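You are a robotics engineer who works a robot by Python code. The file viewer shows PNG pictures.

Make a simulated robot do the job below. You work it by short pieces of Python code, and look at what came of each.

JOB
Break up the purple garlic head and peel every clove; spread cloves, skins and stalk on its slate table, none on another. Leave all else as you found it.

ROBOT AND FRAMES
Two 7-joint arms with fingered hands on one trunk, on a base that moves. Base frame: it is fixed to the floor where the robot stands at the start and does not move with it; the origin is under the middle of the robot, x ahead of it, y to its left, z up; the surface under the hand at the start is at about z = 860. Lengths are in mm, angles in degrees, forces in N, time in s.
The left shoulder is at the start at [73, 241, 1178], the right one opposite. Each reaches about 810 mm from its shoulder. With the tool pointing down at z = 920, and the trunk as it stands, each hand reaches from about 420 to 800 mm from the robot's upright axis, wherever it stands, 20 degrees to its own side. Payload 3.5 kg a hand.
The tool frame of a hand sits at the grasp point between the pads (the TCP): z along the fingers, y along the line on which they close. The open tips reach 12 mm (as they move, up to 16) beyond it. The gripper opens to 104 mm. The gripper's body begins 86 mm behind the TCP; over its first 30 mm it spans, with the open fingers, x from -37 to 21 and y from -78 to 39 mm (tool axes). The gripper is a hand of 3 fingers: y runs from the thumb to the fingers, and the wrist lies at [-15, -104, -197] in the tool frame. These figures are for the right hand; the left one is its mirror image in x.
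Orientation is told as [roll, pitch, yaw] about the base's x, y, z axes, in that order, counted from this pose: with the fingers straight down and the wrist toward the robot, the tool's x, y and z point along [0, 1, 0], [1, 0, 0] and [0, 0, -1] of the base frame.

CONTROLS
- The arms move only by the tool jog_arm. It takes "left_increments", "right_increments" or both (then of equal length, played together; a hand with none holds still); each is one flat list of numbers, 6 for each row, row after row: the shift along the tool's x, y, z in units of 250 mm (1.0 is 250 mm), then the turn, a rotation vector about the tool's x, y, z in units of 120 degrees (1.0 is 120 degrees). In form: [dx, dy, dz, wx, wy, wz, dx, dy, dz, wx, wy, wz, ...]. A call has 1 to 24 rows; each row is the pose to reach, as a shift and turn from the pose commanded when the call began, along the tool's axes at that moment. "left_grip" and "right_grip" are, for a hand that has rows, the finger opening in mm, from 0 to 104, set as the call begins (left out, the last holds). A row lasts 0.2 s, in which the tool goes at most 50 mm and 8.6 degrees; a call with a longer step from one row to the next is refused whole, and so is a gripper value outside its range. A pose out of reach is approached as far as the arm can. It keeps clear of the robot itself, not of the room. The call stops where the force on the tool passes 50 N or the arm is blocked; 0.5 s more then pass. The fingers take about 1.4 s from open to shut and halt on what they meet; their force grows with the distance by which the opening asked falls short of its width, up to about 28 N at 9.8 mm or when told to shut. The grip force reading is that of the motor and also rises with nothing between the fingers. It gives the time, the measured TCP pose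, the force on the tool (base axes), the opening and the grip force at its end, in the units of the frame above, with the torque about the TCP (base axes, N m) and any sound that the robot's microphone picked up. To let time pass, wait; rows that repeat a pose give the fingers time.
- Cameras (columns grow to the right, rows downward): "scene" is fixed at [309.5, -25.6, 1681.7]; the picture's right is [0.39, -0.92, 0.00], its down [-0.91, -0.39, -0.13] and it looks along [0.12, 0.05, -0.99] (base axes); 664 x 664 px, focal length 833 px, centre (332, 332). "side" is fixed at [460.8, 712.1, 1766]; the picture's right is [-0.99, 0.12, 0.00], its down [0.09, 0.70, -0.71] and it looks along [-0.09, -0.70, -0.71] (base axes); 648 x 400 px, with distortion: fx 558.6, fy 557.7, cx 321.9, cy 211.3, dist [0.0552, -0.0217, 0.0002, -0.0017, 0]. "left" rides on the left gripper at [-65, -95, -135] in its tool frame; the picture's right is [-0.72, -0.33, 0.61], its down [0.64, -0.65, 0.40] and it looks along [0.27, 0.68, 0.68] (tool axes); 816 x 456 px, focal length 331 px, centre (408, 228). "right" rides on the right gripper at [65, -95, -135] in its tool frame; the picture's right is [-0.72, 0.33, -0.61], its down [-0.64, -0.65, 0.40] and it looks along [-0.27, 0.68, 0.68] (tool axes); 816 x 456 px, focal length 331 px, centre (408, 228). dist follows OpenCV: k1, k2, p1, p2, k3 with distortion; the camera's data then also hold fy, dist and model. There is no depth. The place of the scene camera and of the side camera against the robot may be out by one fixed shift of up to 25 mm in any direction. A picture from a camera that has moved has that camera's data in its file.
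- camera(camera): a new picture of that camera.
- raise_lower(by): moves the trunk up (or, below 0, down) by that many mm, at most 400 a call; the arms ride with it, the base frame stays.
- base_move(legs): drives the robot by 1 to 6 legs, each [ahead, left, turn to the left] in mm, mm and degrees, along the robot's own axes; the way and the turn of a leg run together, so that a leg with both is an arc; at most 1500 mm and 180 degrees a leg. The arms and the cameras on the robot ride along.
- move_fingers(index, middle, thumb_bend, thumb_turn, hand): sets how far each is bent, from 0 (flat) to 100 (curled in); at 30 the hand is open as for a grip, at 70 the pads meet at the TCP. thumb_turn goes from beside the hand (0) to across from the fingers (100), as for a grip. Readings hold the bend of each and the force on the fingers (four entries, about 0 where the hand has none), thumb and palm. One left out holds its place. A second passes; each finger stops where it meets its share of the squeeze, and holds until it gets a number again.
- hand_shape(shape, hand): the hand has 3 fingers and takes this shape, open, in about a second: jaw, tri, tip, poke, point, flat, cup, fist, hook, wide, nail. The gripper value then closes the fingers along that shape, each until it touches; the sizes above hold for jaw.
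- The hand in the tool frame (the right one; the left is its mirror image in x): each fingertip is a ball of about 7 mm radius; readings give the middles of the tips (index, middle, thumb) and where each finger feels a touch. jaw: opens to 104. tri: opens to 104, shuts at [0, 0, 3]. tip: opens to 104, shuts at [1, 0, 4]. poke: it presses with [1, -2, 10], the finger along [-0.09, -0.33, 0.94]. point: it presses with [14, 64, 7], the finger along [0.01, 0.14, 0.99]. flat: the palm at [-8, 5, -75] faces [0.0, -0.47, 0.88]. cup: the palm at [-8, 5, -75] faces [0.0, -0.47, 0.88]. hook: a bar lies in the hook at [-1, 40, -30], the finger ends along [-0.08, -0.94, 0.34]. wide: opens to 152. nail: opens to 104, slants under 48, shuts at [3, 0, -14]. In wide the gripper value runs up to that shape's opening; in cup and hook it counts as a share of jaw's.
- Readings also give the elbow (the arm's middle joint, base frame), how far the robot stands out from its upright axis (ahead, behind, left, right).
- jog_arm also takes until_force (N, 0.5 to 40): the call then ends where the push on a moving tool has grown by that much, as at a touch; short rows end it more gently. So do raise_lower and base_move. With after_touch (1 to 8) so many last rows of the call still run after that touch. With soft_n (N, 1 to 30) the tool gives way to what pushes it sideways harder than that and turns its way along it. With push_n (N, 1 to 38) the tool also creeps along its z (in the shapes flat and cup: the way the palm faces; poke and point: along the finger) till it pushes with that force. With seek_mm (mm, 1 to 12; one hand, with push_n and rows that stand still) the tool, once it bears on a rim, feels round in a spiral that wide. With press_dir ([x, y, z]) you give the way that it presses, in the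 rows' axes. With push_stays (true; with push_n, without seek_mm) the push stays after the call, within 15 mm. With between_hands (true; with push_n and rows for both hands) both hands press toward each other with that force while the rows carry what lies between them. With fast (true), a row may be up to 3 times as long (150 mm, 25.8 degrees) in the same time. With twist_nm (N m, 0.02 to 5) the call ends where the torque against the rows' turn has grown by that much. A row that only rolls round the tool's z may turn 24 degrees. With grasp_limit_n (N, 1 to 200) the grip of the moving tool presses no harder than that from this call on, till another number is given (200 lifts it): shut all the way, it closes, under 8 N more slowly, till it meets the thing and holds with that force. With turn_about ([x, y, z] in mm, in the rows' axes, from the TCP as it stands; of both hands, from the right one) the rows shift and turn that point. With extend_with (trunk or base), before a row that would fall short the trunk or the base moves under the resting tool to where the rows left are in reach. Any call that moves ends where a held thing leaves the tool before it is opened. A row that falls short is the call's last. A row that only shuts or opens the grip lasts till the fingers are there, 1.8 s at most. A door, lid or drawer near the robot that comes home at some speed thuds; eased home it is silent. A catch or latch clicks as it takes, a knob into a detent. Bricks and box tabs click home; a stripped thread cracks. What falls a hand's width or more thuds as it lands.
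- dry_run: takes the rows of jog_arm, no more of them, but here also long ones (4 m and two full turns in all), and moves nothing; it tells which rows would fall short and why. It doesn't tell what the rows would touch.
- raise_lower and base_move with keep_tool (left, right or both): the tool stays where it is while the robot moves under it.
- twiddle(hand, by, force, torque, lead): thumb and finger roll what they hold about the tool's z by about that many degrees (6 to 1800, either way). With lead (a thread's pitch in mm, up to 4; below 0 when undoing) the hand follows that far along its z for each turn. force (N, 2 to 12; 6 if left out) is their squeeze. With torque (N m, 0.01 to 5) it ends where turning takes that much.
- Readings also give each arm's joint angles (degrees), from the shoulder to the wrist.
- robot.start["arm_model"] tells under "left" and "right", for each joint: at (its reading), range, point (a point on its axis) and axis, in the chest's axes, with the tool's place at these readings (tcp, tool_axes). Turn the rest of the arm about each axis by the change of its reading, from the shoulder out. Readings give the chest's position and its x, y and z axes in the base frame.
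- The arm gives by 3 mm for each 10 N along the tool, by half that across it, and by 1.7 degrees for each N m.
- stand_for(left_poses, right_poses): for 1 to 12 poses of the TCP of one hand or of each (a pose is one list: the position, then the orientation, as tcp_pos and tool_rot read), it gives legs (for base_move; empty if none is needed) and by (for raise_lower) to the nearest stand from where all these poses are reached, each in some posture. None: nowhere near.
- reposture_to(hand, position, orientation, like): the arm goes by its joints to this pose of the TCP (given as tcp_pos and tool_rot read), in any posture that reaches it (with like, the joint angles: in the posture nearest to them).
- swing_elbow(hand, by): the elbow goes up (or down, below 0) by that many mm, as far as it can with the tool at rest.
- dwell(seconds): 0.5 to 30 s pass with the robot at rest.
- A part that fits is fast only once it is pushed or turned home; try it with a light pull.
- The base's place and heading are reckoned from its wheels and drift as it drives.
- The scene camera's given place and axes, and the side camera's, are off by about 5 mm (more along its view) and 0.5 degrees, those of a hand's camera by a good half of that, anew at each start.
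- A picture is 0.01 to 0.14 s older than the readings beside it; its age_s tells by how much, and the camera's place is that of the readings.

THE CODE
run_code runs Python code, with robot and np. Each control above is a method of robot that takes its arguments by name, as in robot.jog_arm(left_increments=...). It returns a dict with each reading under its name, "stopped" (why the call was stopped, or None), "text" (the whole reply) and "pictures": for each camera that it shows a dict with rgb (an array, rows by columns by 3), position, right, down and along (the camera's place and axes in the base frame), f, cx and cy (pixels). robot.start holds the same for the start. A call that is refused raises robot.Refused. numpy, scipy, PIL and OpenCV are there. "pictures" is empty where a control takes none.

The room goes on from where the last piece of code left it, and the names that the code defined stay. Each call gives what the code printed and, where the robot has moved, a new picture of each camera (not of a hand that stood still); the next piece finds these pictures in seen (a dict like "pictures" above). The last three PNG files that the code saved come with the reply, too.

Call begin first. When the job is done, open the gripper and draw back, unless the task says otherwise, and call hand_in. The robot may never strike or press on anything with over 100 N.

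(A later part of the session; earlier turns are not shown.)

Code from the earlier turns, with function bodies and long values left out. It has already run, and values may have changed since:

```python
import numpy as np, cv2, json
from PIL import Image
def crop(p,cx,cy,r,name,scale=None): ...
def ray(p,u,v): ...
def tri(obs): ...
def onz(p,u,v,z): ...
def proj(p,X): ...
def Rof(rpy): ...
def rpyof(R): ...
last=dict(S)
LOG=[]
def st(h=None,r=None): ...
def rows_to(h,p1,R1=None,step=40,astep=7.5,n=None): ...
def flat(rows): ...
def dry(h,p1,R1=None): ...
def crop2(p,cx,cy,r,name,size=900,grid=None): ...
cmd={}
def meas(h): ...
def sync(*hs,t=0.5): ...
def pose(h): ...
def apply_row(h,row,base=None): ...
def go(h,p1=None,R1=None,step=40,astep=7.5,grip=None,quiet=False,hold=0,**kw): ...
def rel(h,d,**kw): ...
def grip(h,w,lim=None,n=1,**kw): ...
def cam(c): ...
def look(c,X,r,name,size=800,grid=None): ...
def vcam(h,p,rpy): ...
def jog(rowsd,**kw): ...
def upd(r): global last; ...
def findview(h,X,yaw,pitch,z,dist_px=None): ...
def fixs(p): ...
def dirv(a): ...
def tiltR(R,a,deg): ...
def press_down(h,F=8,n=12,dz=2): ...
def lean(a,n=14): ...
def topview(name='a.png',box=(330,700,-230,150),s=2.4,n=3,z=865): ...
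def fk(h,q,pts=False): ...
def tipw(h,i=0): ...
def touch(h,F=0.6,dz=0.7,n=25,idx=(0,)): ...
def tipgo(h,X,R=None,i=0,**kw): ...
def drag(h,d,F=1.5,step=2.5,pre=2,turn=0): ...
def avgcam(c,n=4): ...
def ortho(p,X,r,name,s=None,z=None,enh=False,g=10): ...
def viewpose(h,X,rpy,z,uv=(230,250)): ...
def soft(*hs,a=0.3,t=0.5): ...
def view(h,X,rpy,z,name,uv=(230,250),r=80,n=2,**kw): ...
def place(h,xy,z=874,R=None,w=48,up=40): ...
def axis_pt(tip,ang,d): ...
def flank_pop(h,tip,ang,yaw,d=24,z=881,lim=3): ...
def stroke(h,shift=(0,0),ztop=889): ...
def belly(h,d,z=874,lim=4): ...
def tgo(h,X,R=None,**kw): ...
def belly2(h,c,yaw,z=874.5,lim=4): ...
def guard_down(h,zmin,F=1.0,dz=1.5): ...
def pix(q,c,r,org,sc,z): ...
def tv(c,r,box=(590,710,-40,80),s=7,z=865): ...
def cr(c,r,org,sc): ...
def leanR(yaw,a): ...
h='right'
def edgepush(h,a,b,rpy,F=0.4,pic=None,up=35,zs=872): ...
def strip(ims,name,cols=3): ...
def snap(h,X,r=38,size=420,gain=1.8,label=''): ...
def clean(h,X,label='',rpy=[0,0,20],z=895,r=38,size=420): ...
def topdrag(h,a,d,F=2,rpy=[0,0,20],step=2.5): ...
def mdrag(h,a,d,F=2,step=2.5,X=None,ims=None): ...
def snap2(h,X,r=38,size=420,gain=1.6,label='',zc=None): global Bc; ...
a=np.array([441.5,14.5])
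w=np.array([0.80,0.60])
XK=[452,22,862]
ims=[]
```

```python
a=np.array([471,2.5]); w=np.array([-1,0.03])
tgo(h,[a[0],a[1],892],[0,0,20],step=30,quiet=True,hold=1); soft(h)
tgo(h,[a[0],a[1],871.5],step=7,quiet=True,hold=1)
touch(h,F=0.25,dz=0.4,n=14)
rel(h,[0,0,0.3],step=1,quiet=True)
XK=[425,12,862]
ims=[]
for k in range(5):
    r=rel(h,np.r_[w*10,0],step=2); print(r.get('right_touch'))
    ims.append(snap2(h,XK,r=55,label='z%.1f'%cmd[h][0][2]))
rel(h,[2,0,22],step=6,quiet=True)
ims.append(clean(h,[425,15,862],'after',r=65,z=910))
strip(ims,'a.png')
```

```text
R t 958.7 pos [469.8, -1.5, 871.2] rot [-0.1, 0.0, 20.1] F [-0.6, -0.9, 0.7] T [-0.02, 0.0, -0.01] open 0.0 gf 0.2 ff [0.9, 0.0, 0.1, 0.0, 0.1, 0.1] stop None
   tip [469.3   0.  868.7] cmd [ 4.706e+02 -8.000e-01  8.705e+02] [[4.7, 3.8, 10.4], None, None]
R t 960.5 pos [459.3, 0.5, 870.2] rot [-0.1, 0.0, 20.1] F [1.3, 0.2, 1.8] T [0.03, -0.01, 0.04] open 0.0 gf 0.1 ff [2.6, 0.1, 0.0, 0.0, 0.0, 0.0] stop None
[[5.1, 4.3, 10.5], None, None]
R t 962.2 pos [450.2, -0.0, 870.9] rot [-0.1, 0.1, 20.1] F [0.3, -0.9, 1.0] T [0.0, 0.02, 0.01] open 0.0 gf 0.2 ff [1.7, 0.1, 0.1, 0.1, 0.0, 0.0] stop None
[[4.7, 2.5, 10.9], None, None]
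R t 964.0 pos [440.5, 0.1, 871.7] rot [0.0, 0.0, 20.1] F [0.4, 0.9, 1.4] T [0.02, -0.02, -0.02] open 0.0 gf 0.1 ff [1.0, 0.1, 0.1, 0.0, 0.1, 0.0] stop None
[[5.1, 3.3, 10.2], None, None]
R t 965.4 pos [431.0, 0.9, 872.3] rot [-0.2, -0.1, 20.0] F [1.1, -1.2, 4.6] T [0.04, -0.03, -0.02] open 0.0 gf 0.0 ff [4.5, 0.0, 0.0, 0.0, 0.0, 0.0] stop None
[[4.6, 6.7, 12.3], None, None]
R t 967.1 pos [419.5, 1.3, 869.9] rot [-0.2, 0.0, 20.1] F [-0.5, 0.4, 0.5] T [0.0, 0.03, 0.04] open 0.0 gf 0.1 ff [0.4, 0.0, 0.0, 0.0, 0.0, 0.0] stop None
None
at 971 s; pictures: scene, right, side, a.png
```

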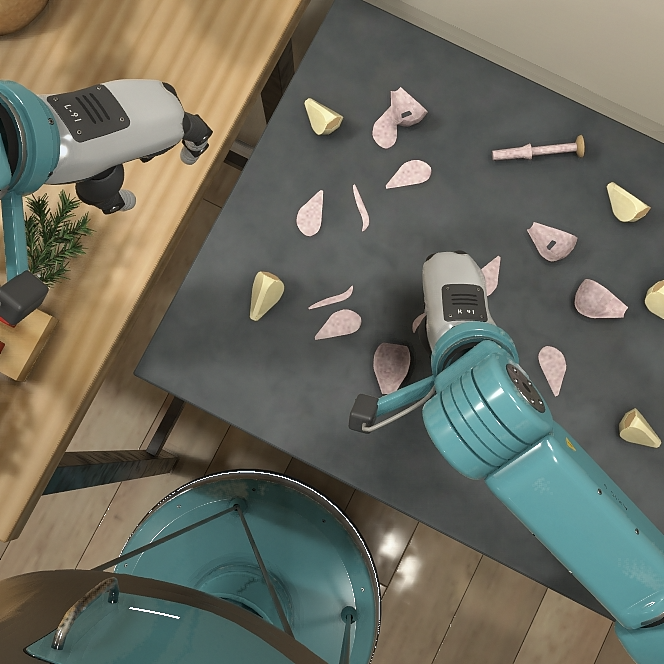

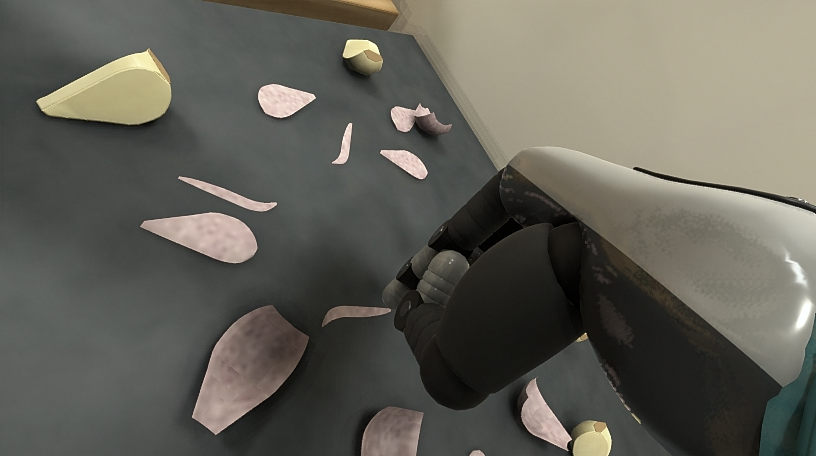

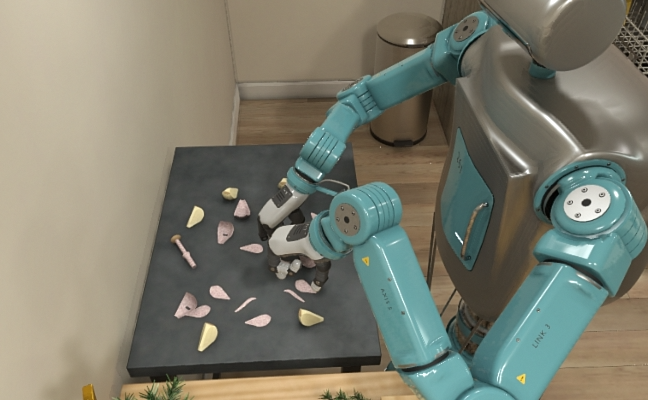

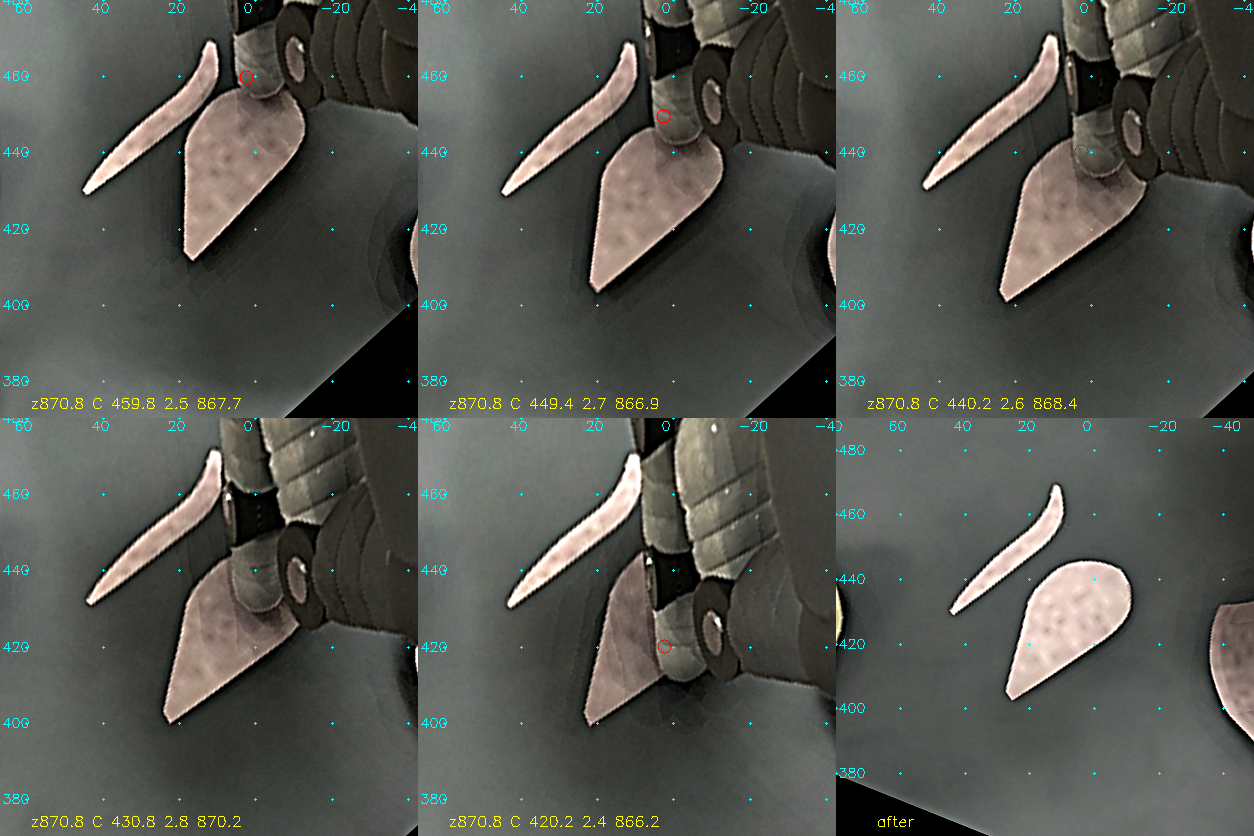

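```python
a=np.array([445.5,19.0]); w=np.array([0.84,0.54])
tgo(h,[a[0],a[1],892],[0,0,30],step=30,quiet=True,hold=1); soft(h)
tgo(h,[a[0],a[1],871.5],step=7,quiet=True,hold=1)
touch(h,F=0.25,dz=0.4,n=14)
rel(h,[0,0,0.4],step=1,quiet=True)
XK=[455,25,862]
ims=[]
for k in range(2):
    r=rel(h,np.r_[w*12,0],step=2); print(r.get('right_touch'))
    ims.append(snap2(h,XK,r=55,label='z%.1f'%cmd[h][0][2]))
rel(h,[-2,-1,22],step=6,quiet=True)
ims.append(clean(h,[455,30,862],'after',r=70,z=920))
strip(ims,'a.png')
```

```text
R t 978.1 pos [444.6, 15.5, 871.2] rot [-0.2, 0.0, 29.9] F [-0.1, -0.5, 1.3] T [0.03, 0.02, 0.05] open 0.0 gf 0.0 ff [1.7, 0.0, 0.0, 0.0, 0.1, 0.0] stop None
   tip [444.5  17.9 868.4] cmd [445.7  15.7 869.7] [[4.7, 3.4, 10.6], None, None]
R t 980.1 pos [457.0, 21.0, 870.2] rot [-0.2, 0.1, 29.9] F [0.2, 0.2, 0.4] T [0.0, -0.01, 0.01] open 0.0 gf 0.1 ff [0.1, 0.0, 0.1, 0.0, 0.0, 0.0] stop None
None
R t 981.9 pos [465.1, 29.7, 870.5] rot [-0.2, 0.1, 30.0] F [0.0, -0.1, 0.8] T [0.02, -0.02, -0.04] open 0.0 gf 0.1 ff [1.3, 0.0, 0.0, 0.0, 0.1, 0.0] stop None
[[5.0, 2.9, 11.2], None, None]
at 986 s; pictures: scene, right, side, a.png
```

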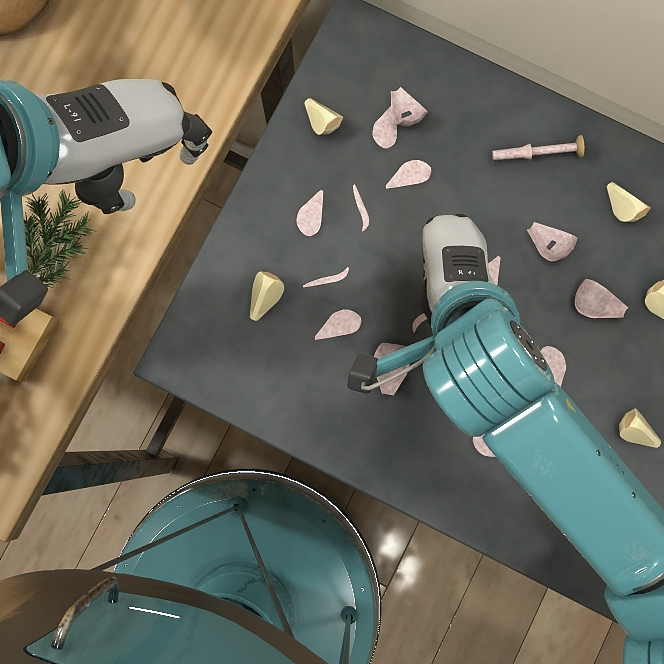

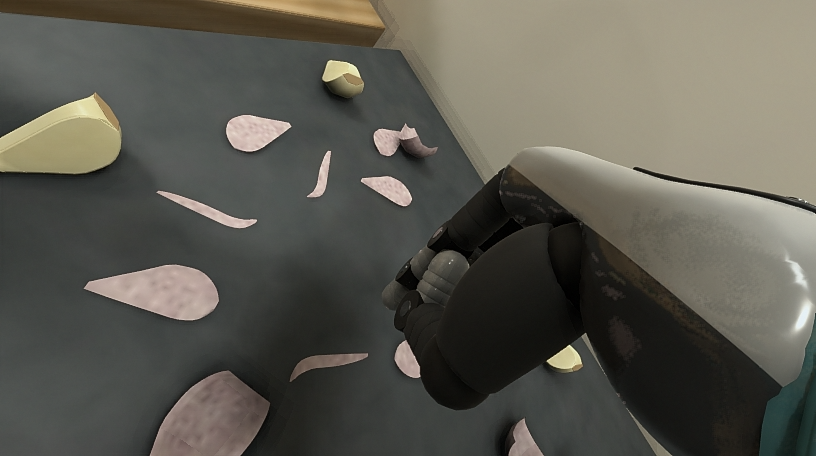

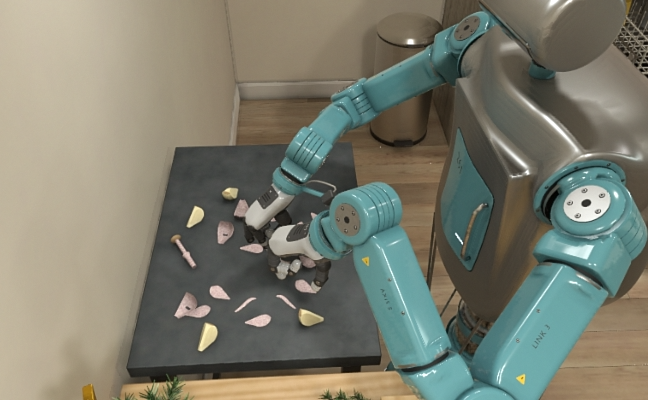

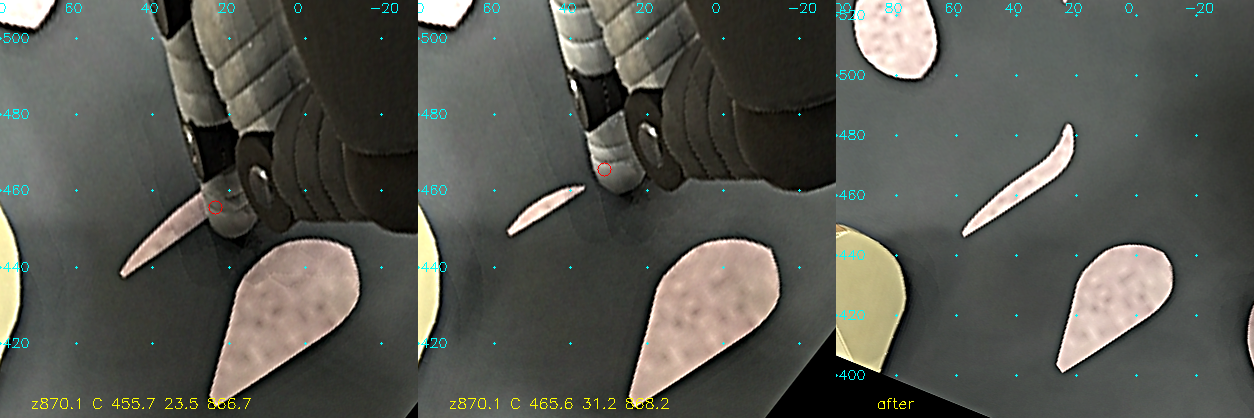

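```python
go('right',[480,-290,1010],[0,0,10],step=35)
h='left'
upd(robot.hand_shape(shape='poke',hand='left'))
tgo(h,[600,80,970],[10,0,-45],step=35); soft(h)
tgo(h,[660,64,910],[15,0,-50],step=20); soft(h)
print(last['left_joint angles'])
tgo(h,[660,64,871.5],step=6,hold=1)
XB=np.array([660,25,866.])
look(h,XB,80,'a.png',grid=20)
r=tgo(h,[660,35,871.5],step=3); print(r.get('left_touch'))
look(h,XB,80,'b.png',grid=20)
print(last['left_joint angles'])
```

```text
R t 987.8 pos [480.4, -290.2, 1011.2] rot [0.3, -0.1, 10.1] F [-0.2, 0.3, -0.7] T [0.01, -0.01, -0.04] open 0.0 gf 0.0 ff [0.0, 0.0, 0.1, 0.0, 0.0, 0.0] stop None
L t 991.2 pos [599.7, 83.4, 974.5] rot [10.2, 0.1, -45.0] F [0.0, -0.5, 0.3] T [0.03, 0.0, 0.02] open 0.0 gf 0.0 ff [0.0, 0.1, 0.1, 0.1, 0.0, 0.0] stop None
L t 993.1 pos [659.7, 65.7, 913.4] rot [15.0, 0.1, -49.8] F [0.0, -0.8, 0.1] T [0.02, -0.01, -0.02] open 0.0 gf 0.1 ff [0.0, 0.1, 0.1, 0.1, 0.1, 0.1] stop None
[65.6, 9.5, -54.1, 57.1, 44.9, -56.3, -18.1]
L t 995.3 pos [661.1, 66.2, 875.9] rot [15.1, 0.1, -49.6] F [0.3, -0.1, 0.3] T [-0.02, -0.05, 0.04] open 0.0 gf 0.0 ff [0.0, 0.0, 0.0, 0.0, 0.1, 0.0] stop None
a.png origin 356 140 scale 5.0
L t 997.6 pos [660.2, 37.9, 875.4] rot [15.1, 0.0, -49.6] F [-0.1, -0.3, 0.3] T [0.01, -0.01, -0.03] open 0.0 gf 0.2 ff [0.0, 0.1, 0.0, 0.0, 0.1, 0.0] stop None
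None
b.png origin 351 193 scale 5.0
[64.5, 3.0, -55.1, 47.2, 42.5, -49.9, -19.2]
at 998 s; pictures: scene, right, left, side, a.png, b.png
```

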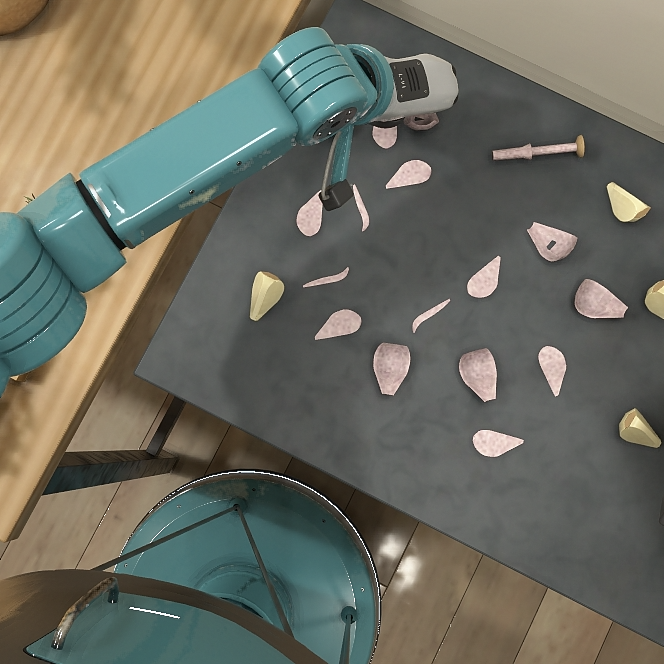

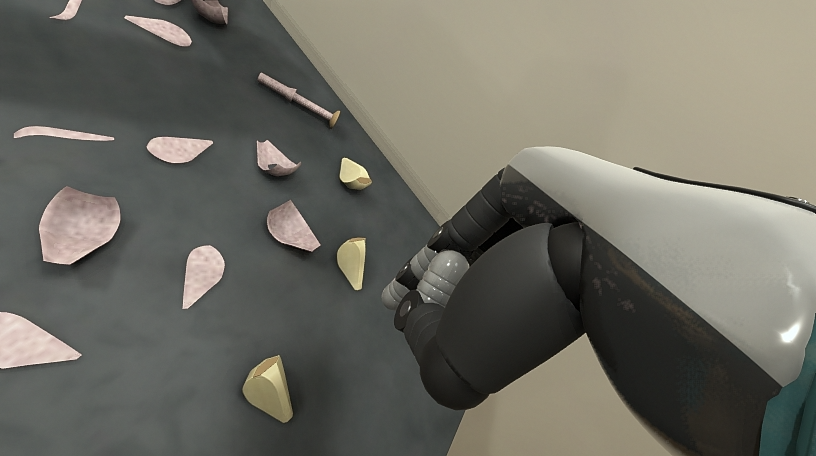

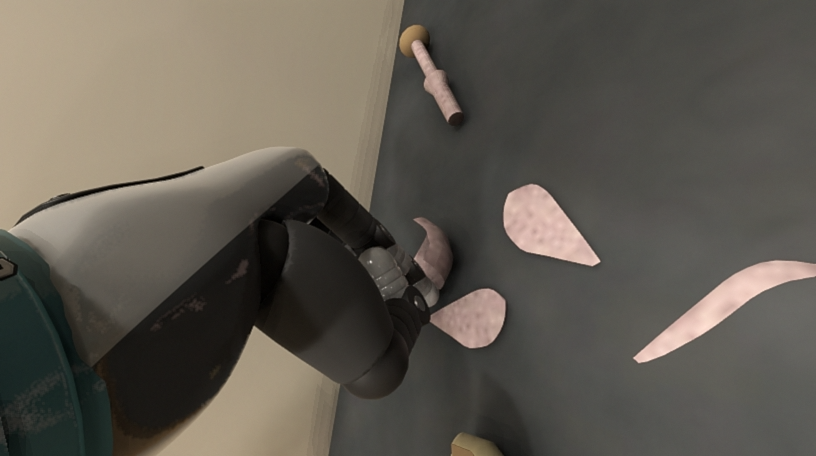

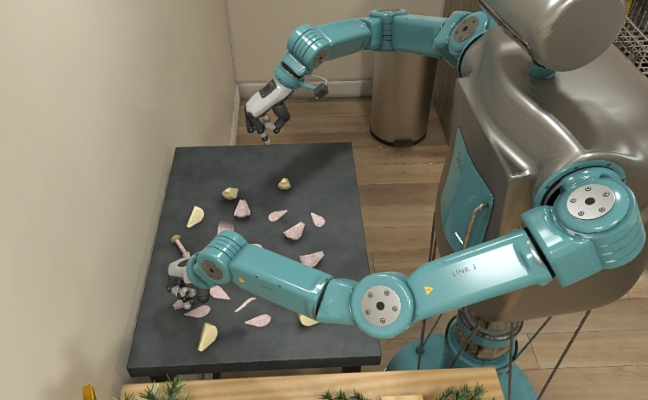

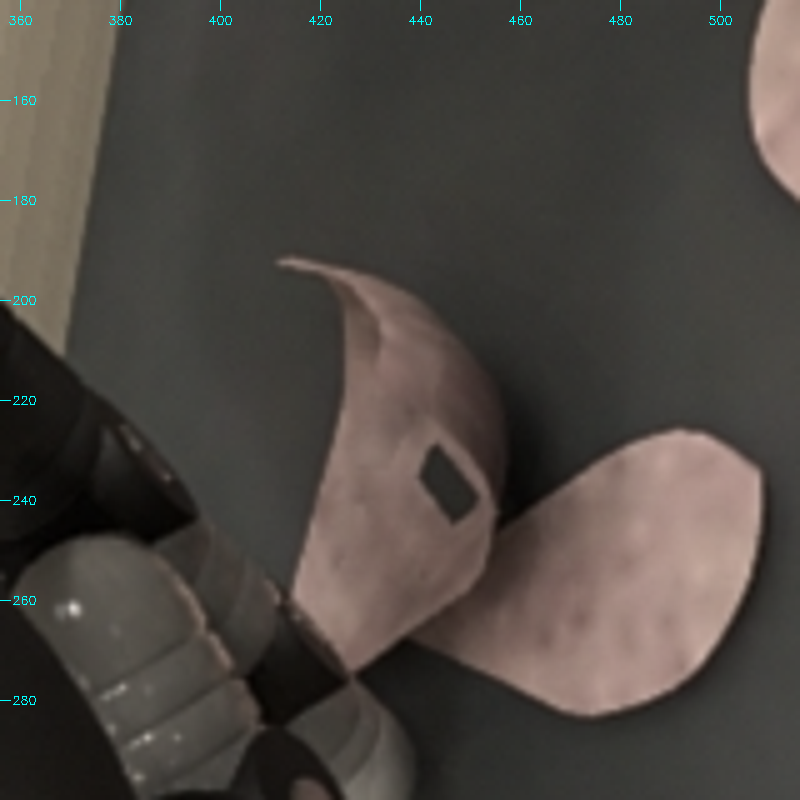

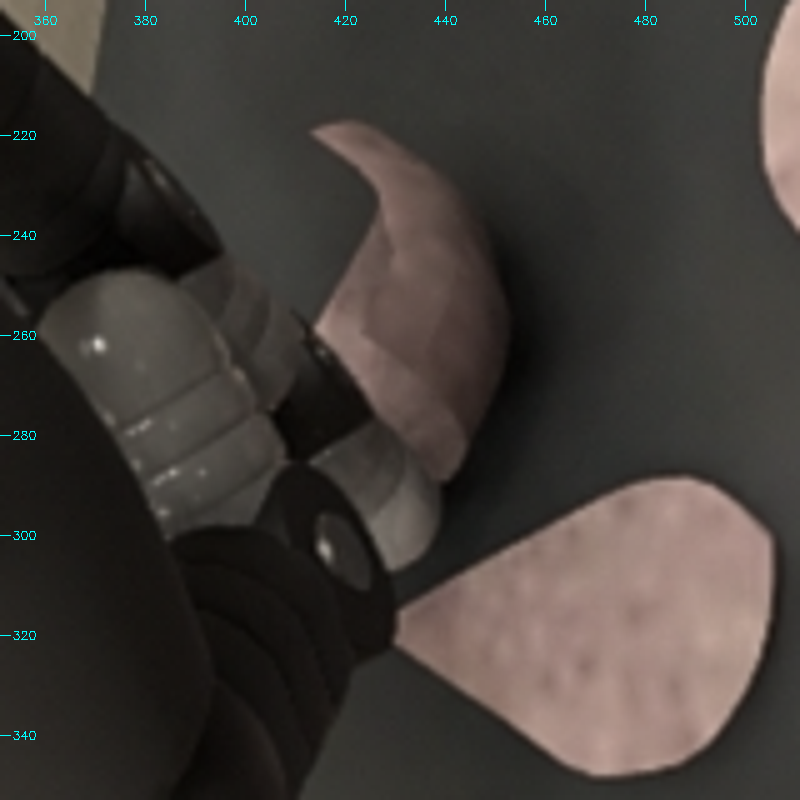

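```python
r=tgo(h,[659,14,871.5],[18,0,-48],step=3); print(r.get('left_touch'),last['left_joint angles'])
tgo(h,[657,19,873],step=3)
rel(h,[-5,5,45],step=8)
go(h,[450,170,1090],[0,0,-30],step=35)
go('right',[430,-340,1080],[0,0,20],step=35)
topview('a.png',box=(340,720,-330,170),s=2.2)
```

```text
L t 999.7 pos [660.4, 16.0, 875.1] rot [18.0, 0.1, -48.3] F [0.6, 0.0, 0.0] T [0.01, 0.01, 0.01] open 0.0 gf 0.1 ff [0.0, 0.1, 0.0, 0.0, 0.0, 0.1] stop None
None [64.7, -0.2, -57.0, 46.3, 35.9, -49.3, -13.1]
L t 1000.5 pos [658.5, 21.1, 877.0] rot [18.0, 0.1, -48.3] F [0.5, 0.3, 0.3] T [0.01, 0.02, 0.0] open 0.0 gf 0.0 ff [0.1, 0.0, 0.1, 0.1, 0.0, 0.1] stop None
L t 1002.0 pos [650.9, 27.2, 923.1] rot [18.0, 0.0, -48.3] F [-0.2, 0.4, -0.6] T [-0.01, -0.02, 0.01] open 0.0 gf 0.0 ff [0.0, 0.0, 0.0, 0.1, 0.0, 0.1] stop None
L t 1004.2 pos [450.4, 171.3, 1090.0] rot [0.2, 0.0, -30.2] F [-0.2, 0.2, 0.4] T [-0.01, -0.01, 0.01] open 0.0 gf 0.1 ff [0.0, 0.0, 0.0, 0.0, 0.0, 0.0] stop None
R t 1005.4 pos [430.2, -340.0, 1079.8] rot [0.0, -0.3, 19.9] F [0.1, -0.2, -0.2] T [0.04, 0.0, 0.0] open 0.0 gf 0.1 ff [0.1, 0.0, 0.1, 0.0, 0.0, 0.1] stop None
at 1005 s; pictures: scene, right, left, side, a.png
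```

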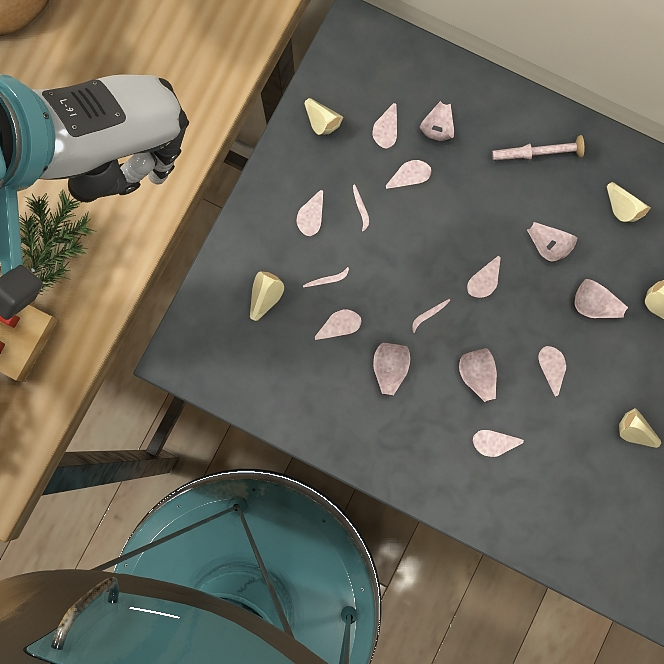

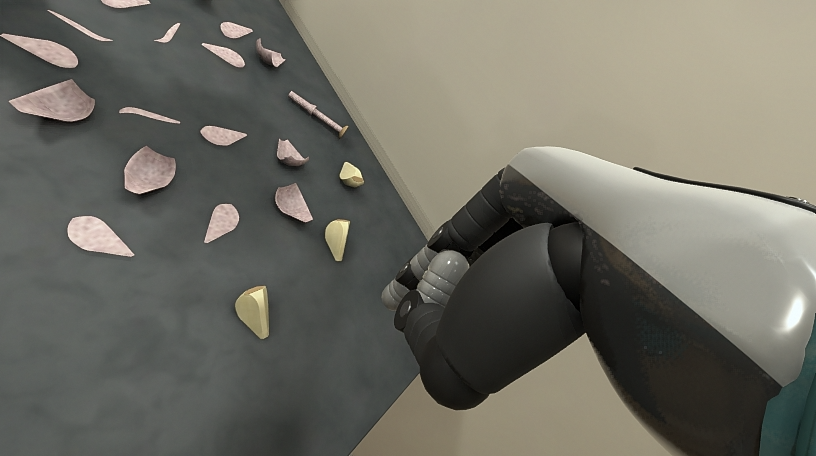

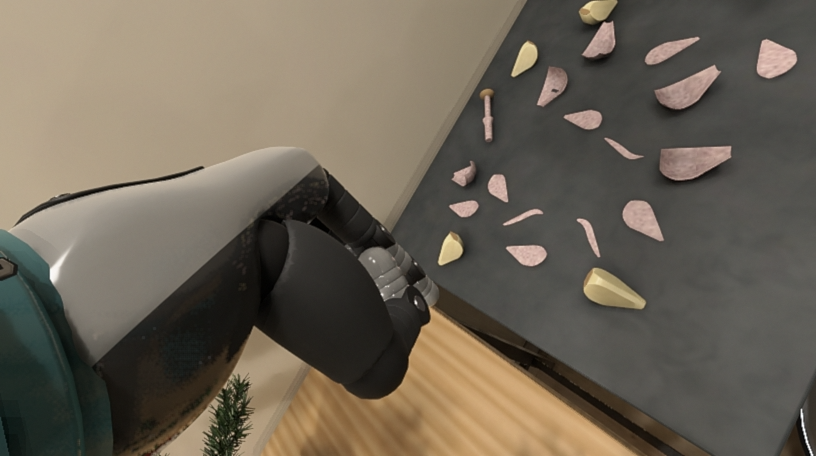

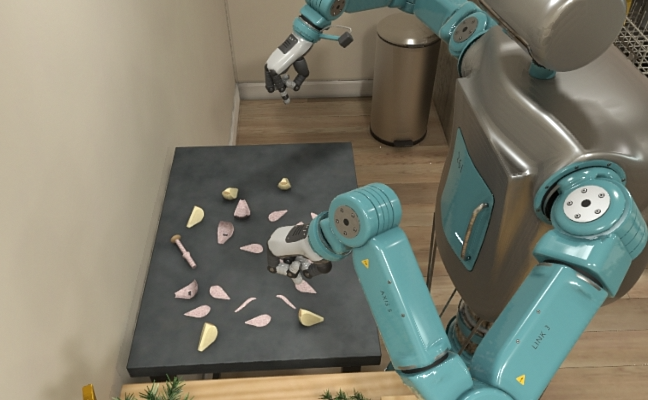

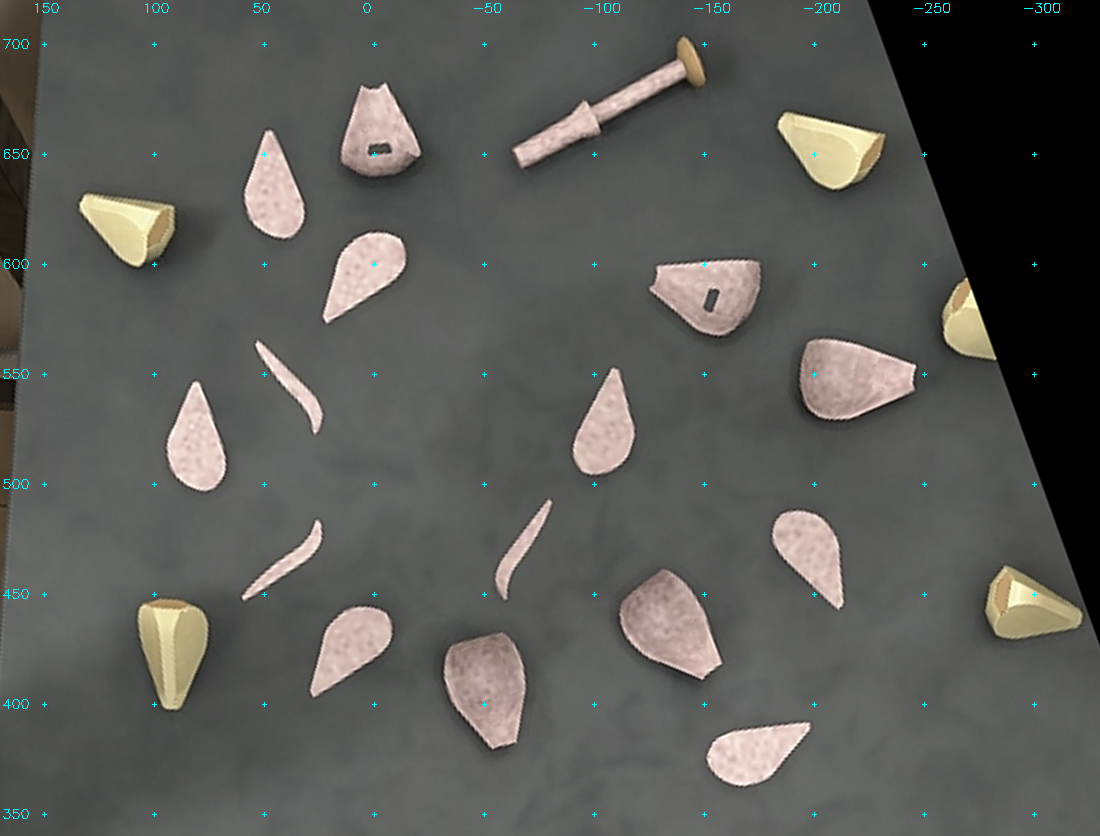

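```python
h='right'
X=np.array([560,-255,866.])
q,_=view(h,X,[0,0,0],990,'a.png',uv=(230,240),r=200,n=3)
ortho(q,np.array([555,-255,866.]),125,'b.png',g=50)
```

```text
R t 1007.0 pos [536.2, -343.3, 990.3] rot [0.0, 0.0, 0.1] F [0.3, 0.0, 0.1] T [0.0, 0.0, -0.01] open 0.0 gf 0.1 ff [0.1, 0.0, 0.0, 0.0, 0.0, 0.0] stop None
a.png origin 28 43 scale 2.25
at 1008 s; pictures: scene, right, side, a.png, b.png
```

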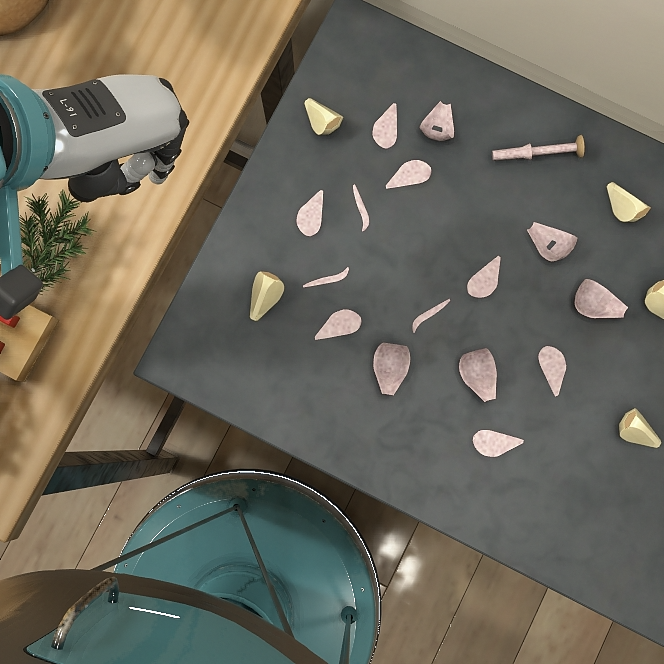

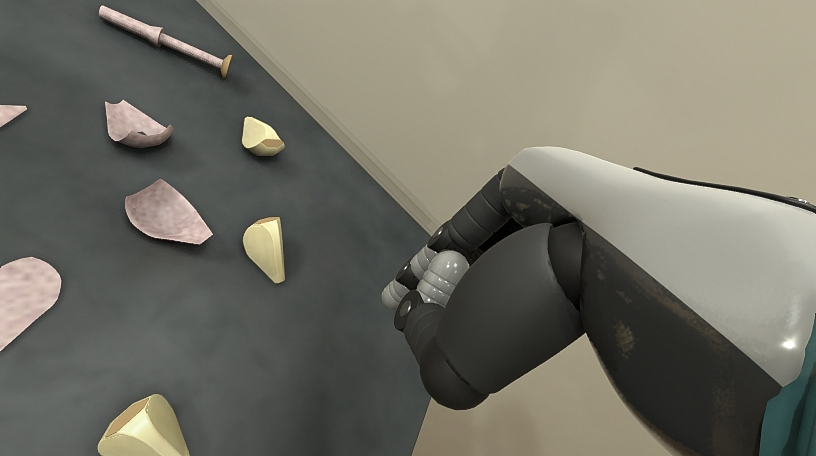

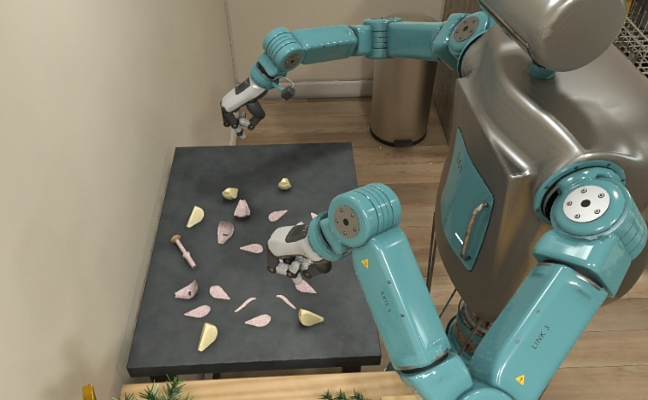

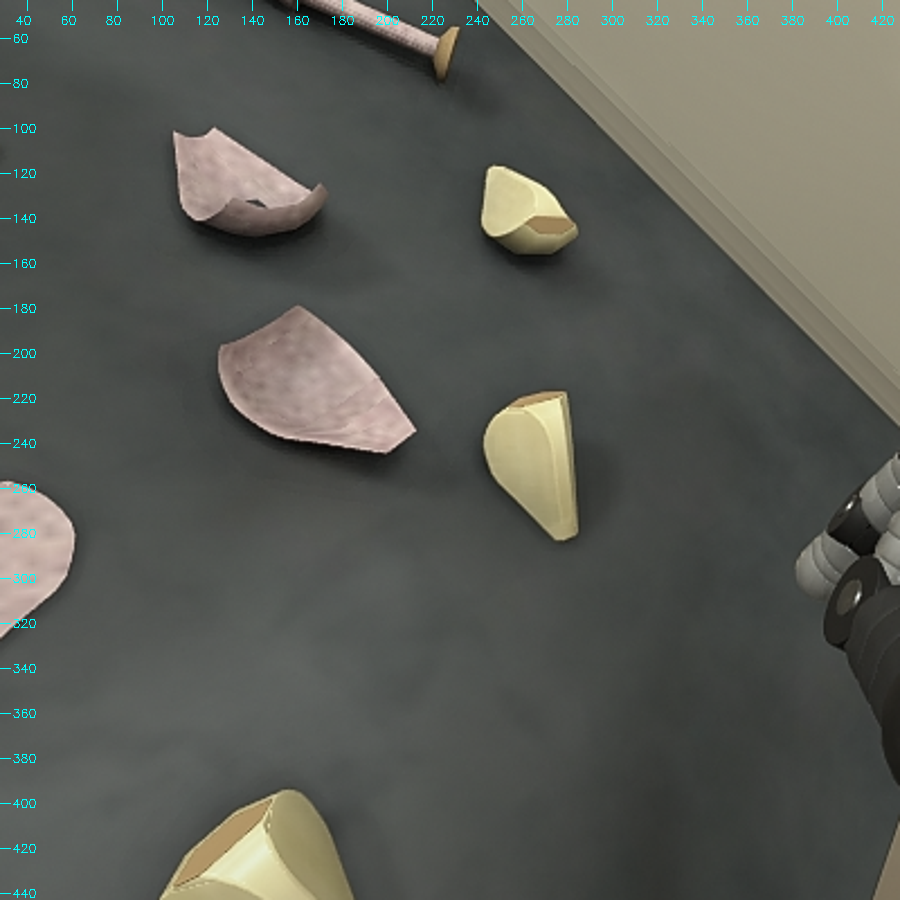

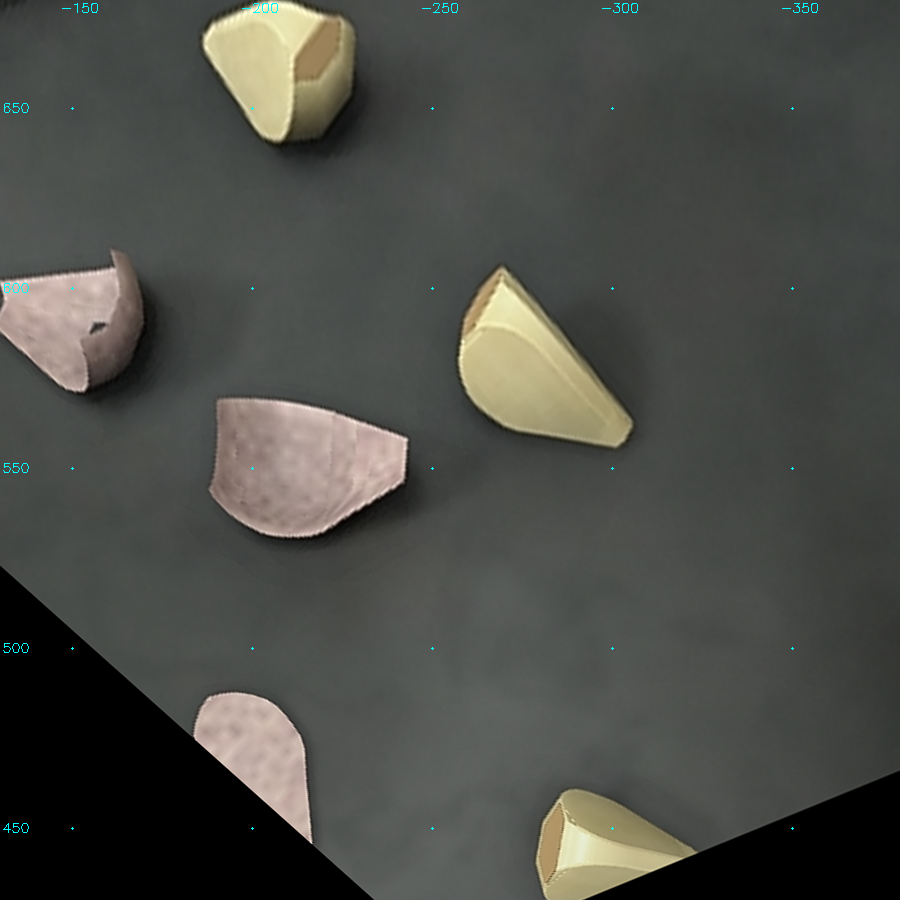

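```python
go('right',[430,-300,1090],[0,0,20],step=35)
for hh in ('left','right'):
    upd(robot.hand_shape(shape='jaw',hand=hh))
    grip(hh,100,n=3)
upd(robot.dwell(seconds=3))
s0=robot.start['pictures']
Image.fromarray(np.hstack([s0['scene']['rgb'],cam('scene')['rgb']])).save('a.png')
Image.fromarray(np.hstack([s0['side']['rgb'],cam('side')['rgb']])).save('b.png')
print(last['left_opening'],last['right_opening'],last['left_tcp_pos'],last['right_tcp_pos'])
mx=0
for r in LOG:
    for k in ('left_wrist_force','right_wrist_force'):
        if k in r: mx=max(mx,np.linalg.norm(r[k]))
print('max logged force',mx, [ (r['t'],r['heard']) for r in LOG if r.get('heard')])
```

```text
R t 1009.0 pos [430.0, -300.1, 1089.6] rot [-0.2, 0.3, 19.9] F [0.1, 0.6, -0.2] T [0.01, 0.0, 0.01] open 0.0 gf 0.0 ff [0.1, 0.1, 0.0, 0.0, 0.0, 0.0] stop None
L t 1010.8 pos [450.3, 171.3, 1090.0] rot [-0.1, 0.1, -30.1] F [-0.4, -0.4, -0.2] T [0.01, 0.05, -0.06] open 98.4 gf 0.0 ff [0.0, 0.0, 0.0, 0.0, 0.0, 0.0] stop None
   tips [[-5.9, 52.2, 5.2], [11.0, 57.9, 4.0], [0.9, -57.7, 1.7]] touch None
R t 1012.5 pos [430.4, -300.1, 1089.5] rot [-0.1, 0.3, 19.9] F [-0.7, -0.2, -0.3] T [0.0, -0.03, 0.0] open 94.3 gf 0.0 ff [0.1, 0.0, 0.0, 0.0, 0.1, 0.0] stop None
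   tips [[5.3, 58.1, 3.0], [-11.2, 57.4, 4.2], [0.1, -57.9, 1.6]] touch None
96.4 94.3 [450.3, 171.3, 1090.0] [430.4, -300.1, 1089.5]
max logged force 16.012807374099022 [(31.9, 'pop, pop'), (93.4, 'pop, pop'), (111.7, 'pop, pop'), (124.9, 'pop'), (126.2, 'pop'), (146.7, 'pop'), (168.4, 'pop'), (169.9, 'pop'), (273.1, 'pop, pop'), (337.1, 'pop'), (429.9, 'pop'), (553.6, 'pop')]
at 1016 s; pictures: scene, right, left, side, a.png, b.png
```

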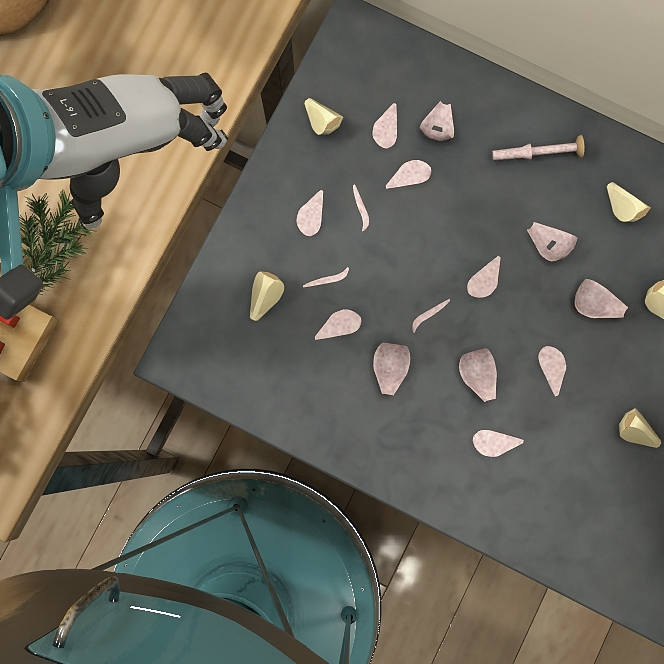

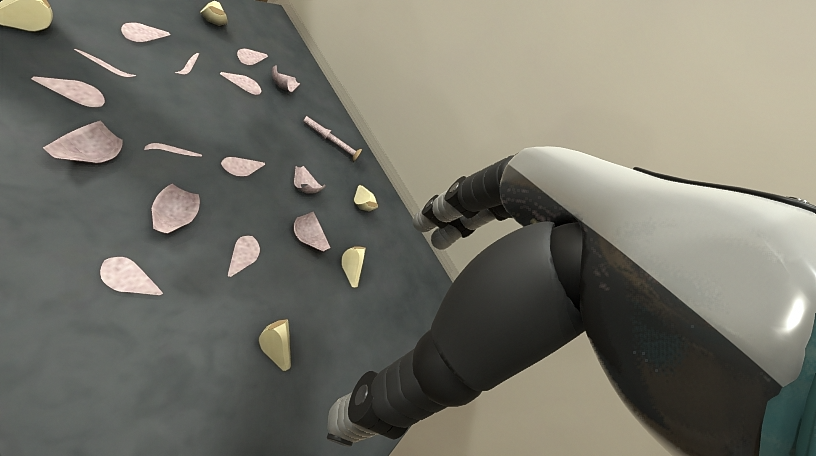

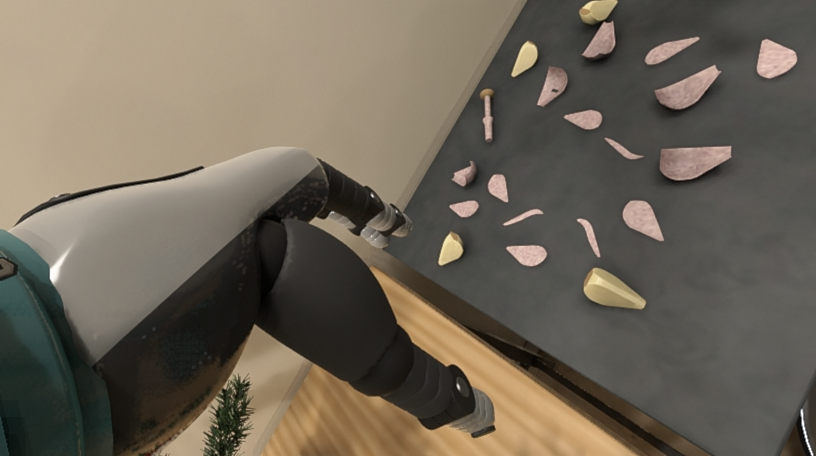

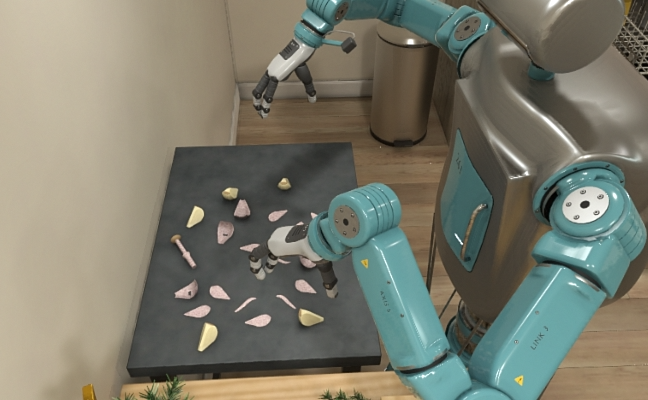

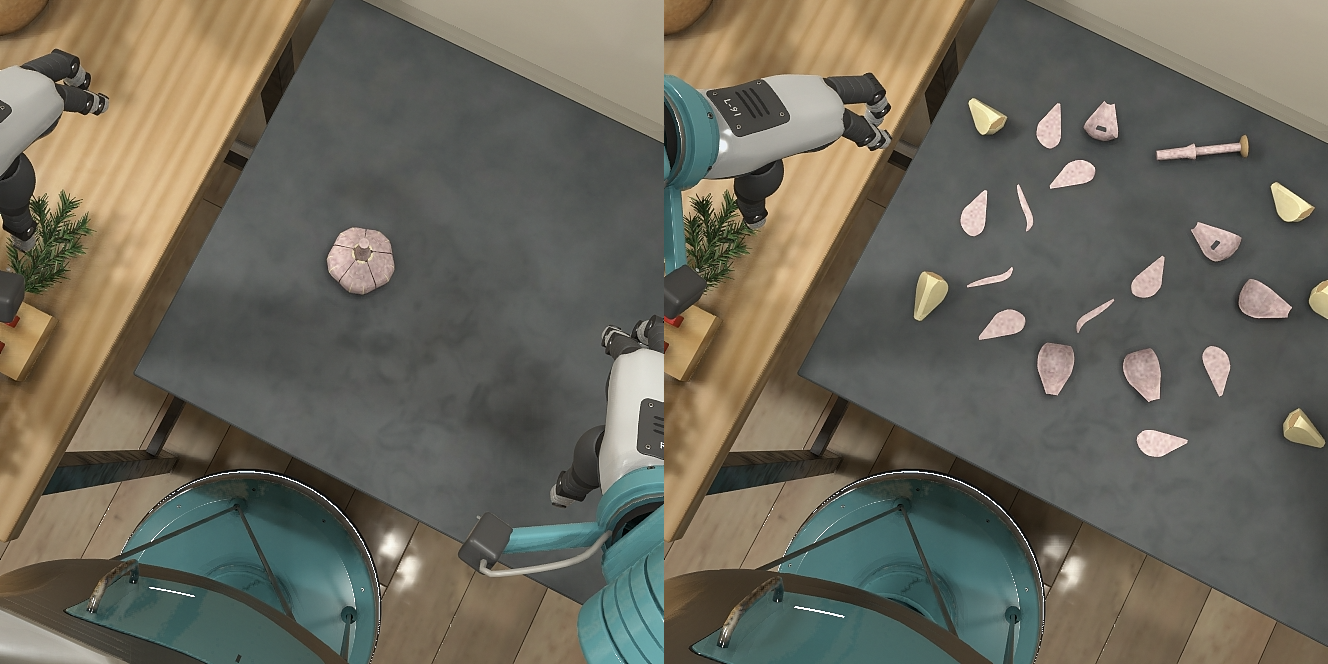

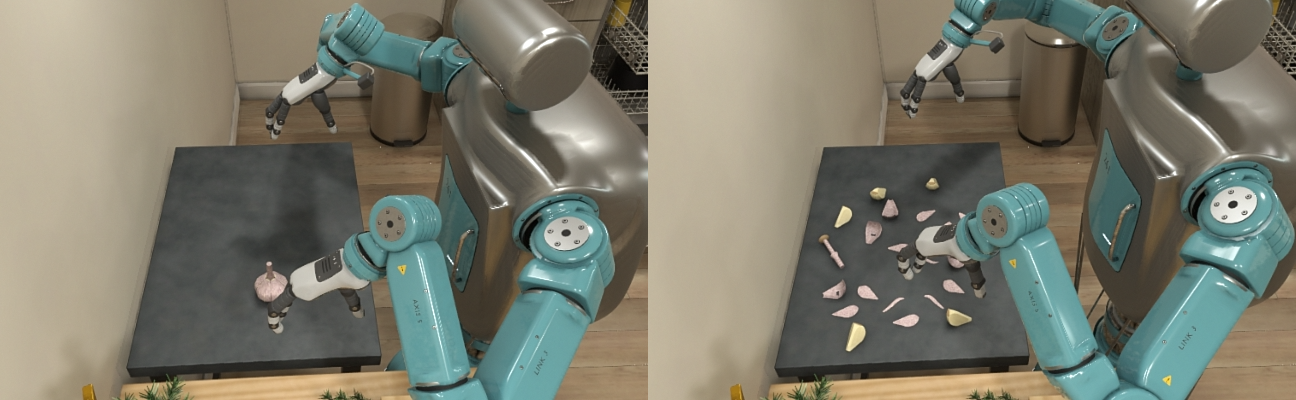

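Request:
hand_in()

```text
Handed in.
```

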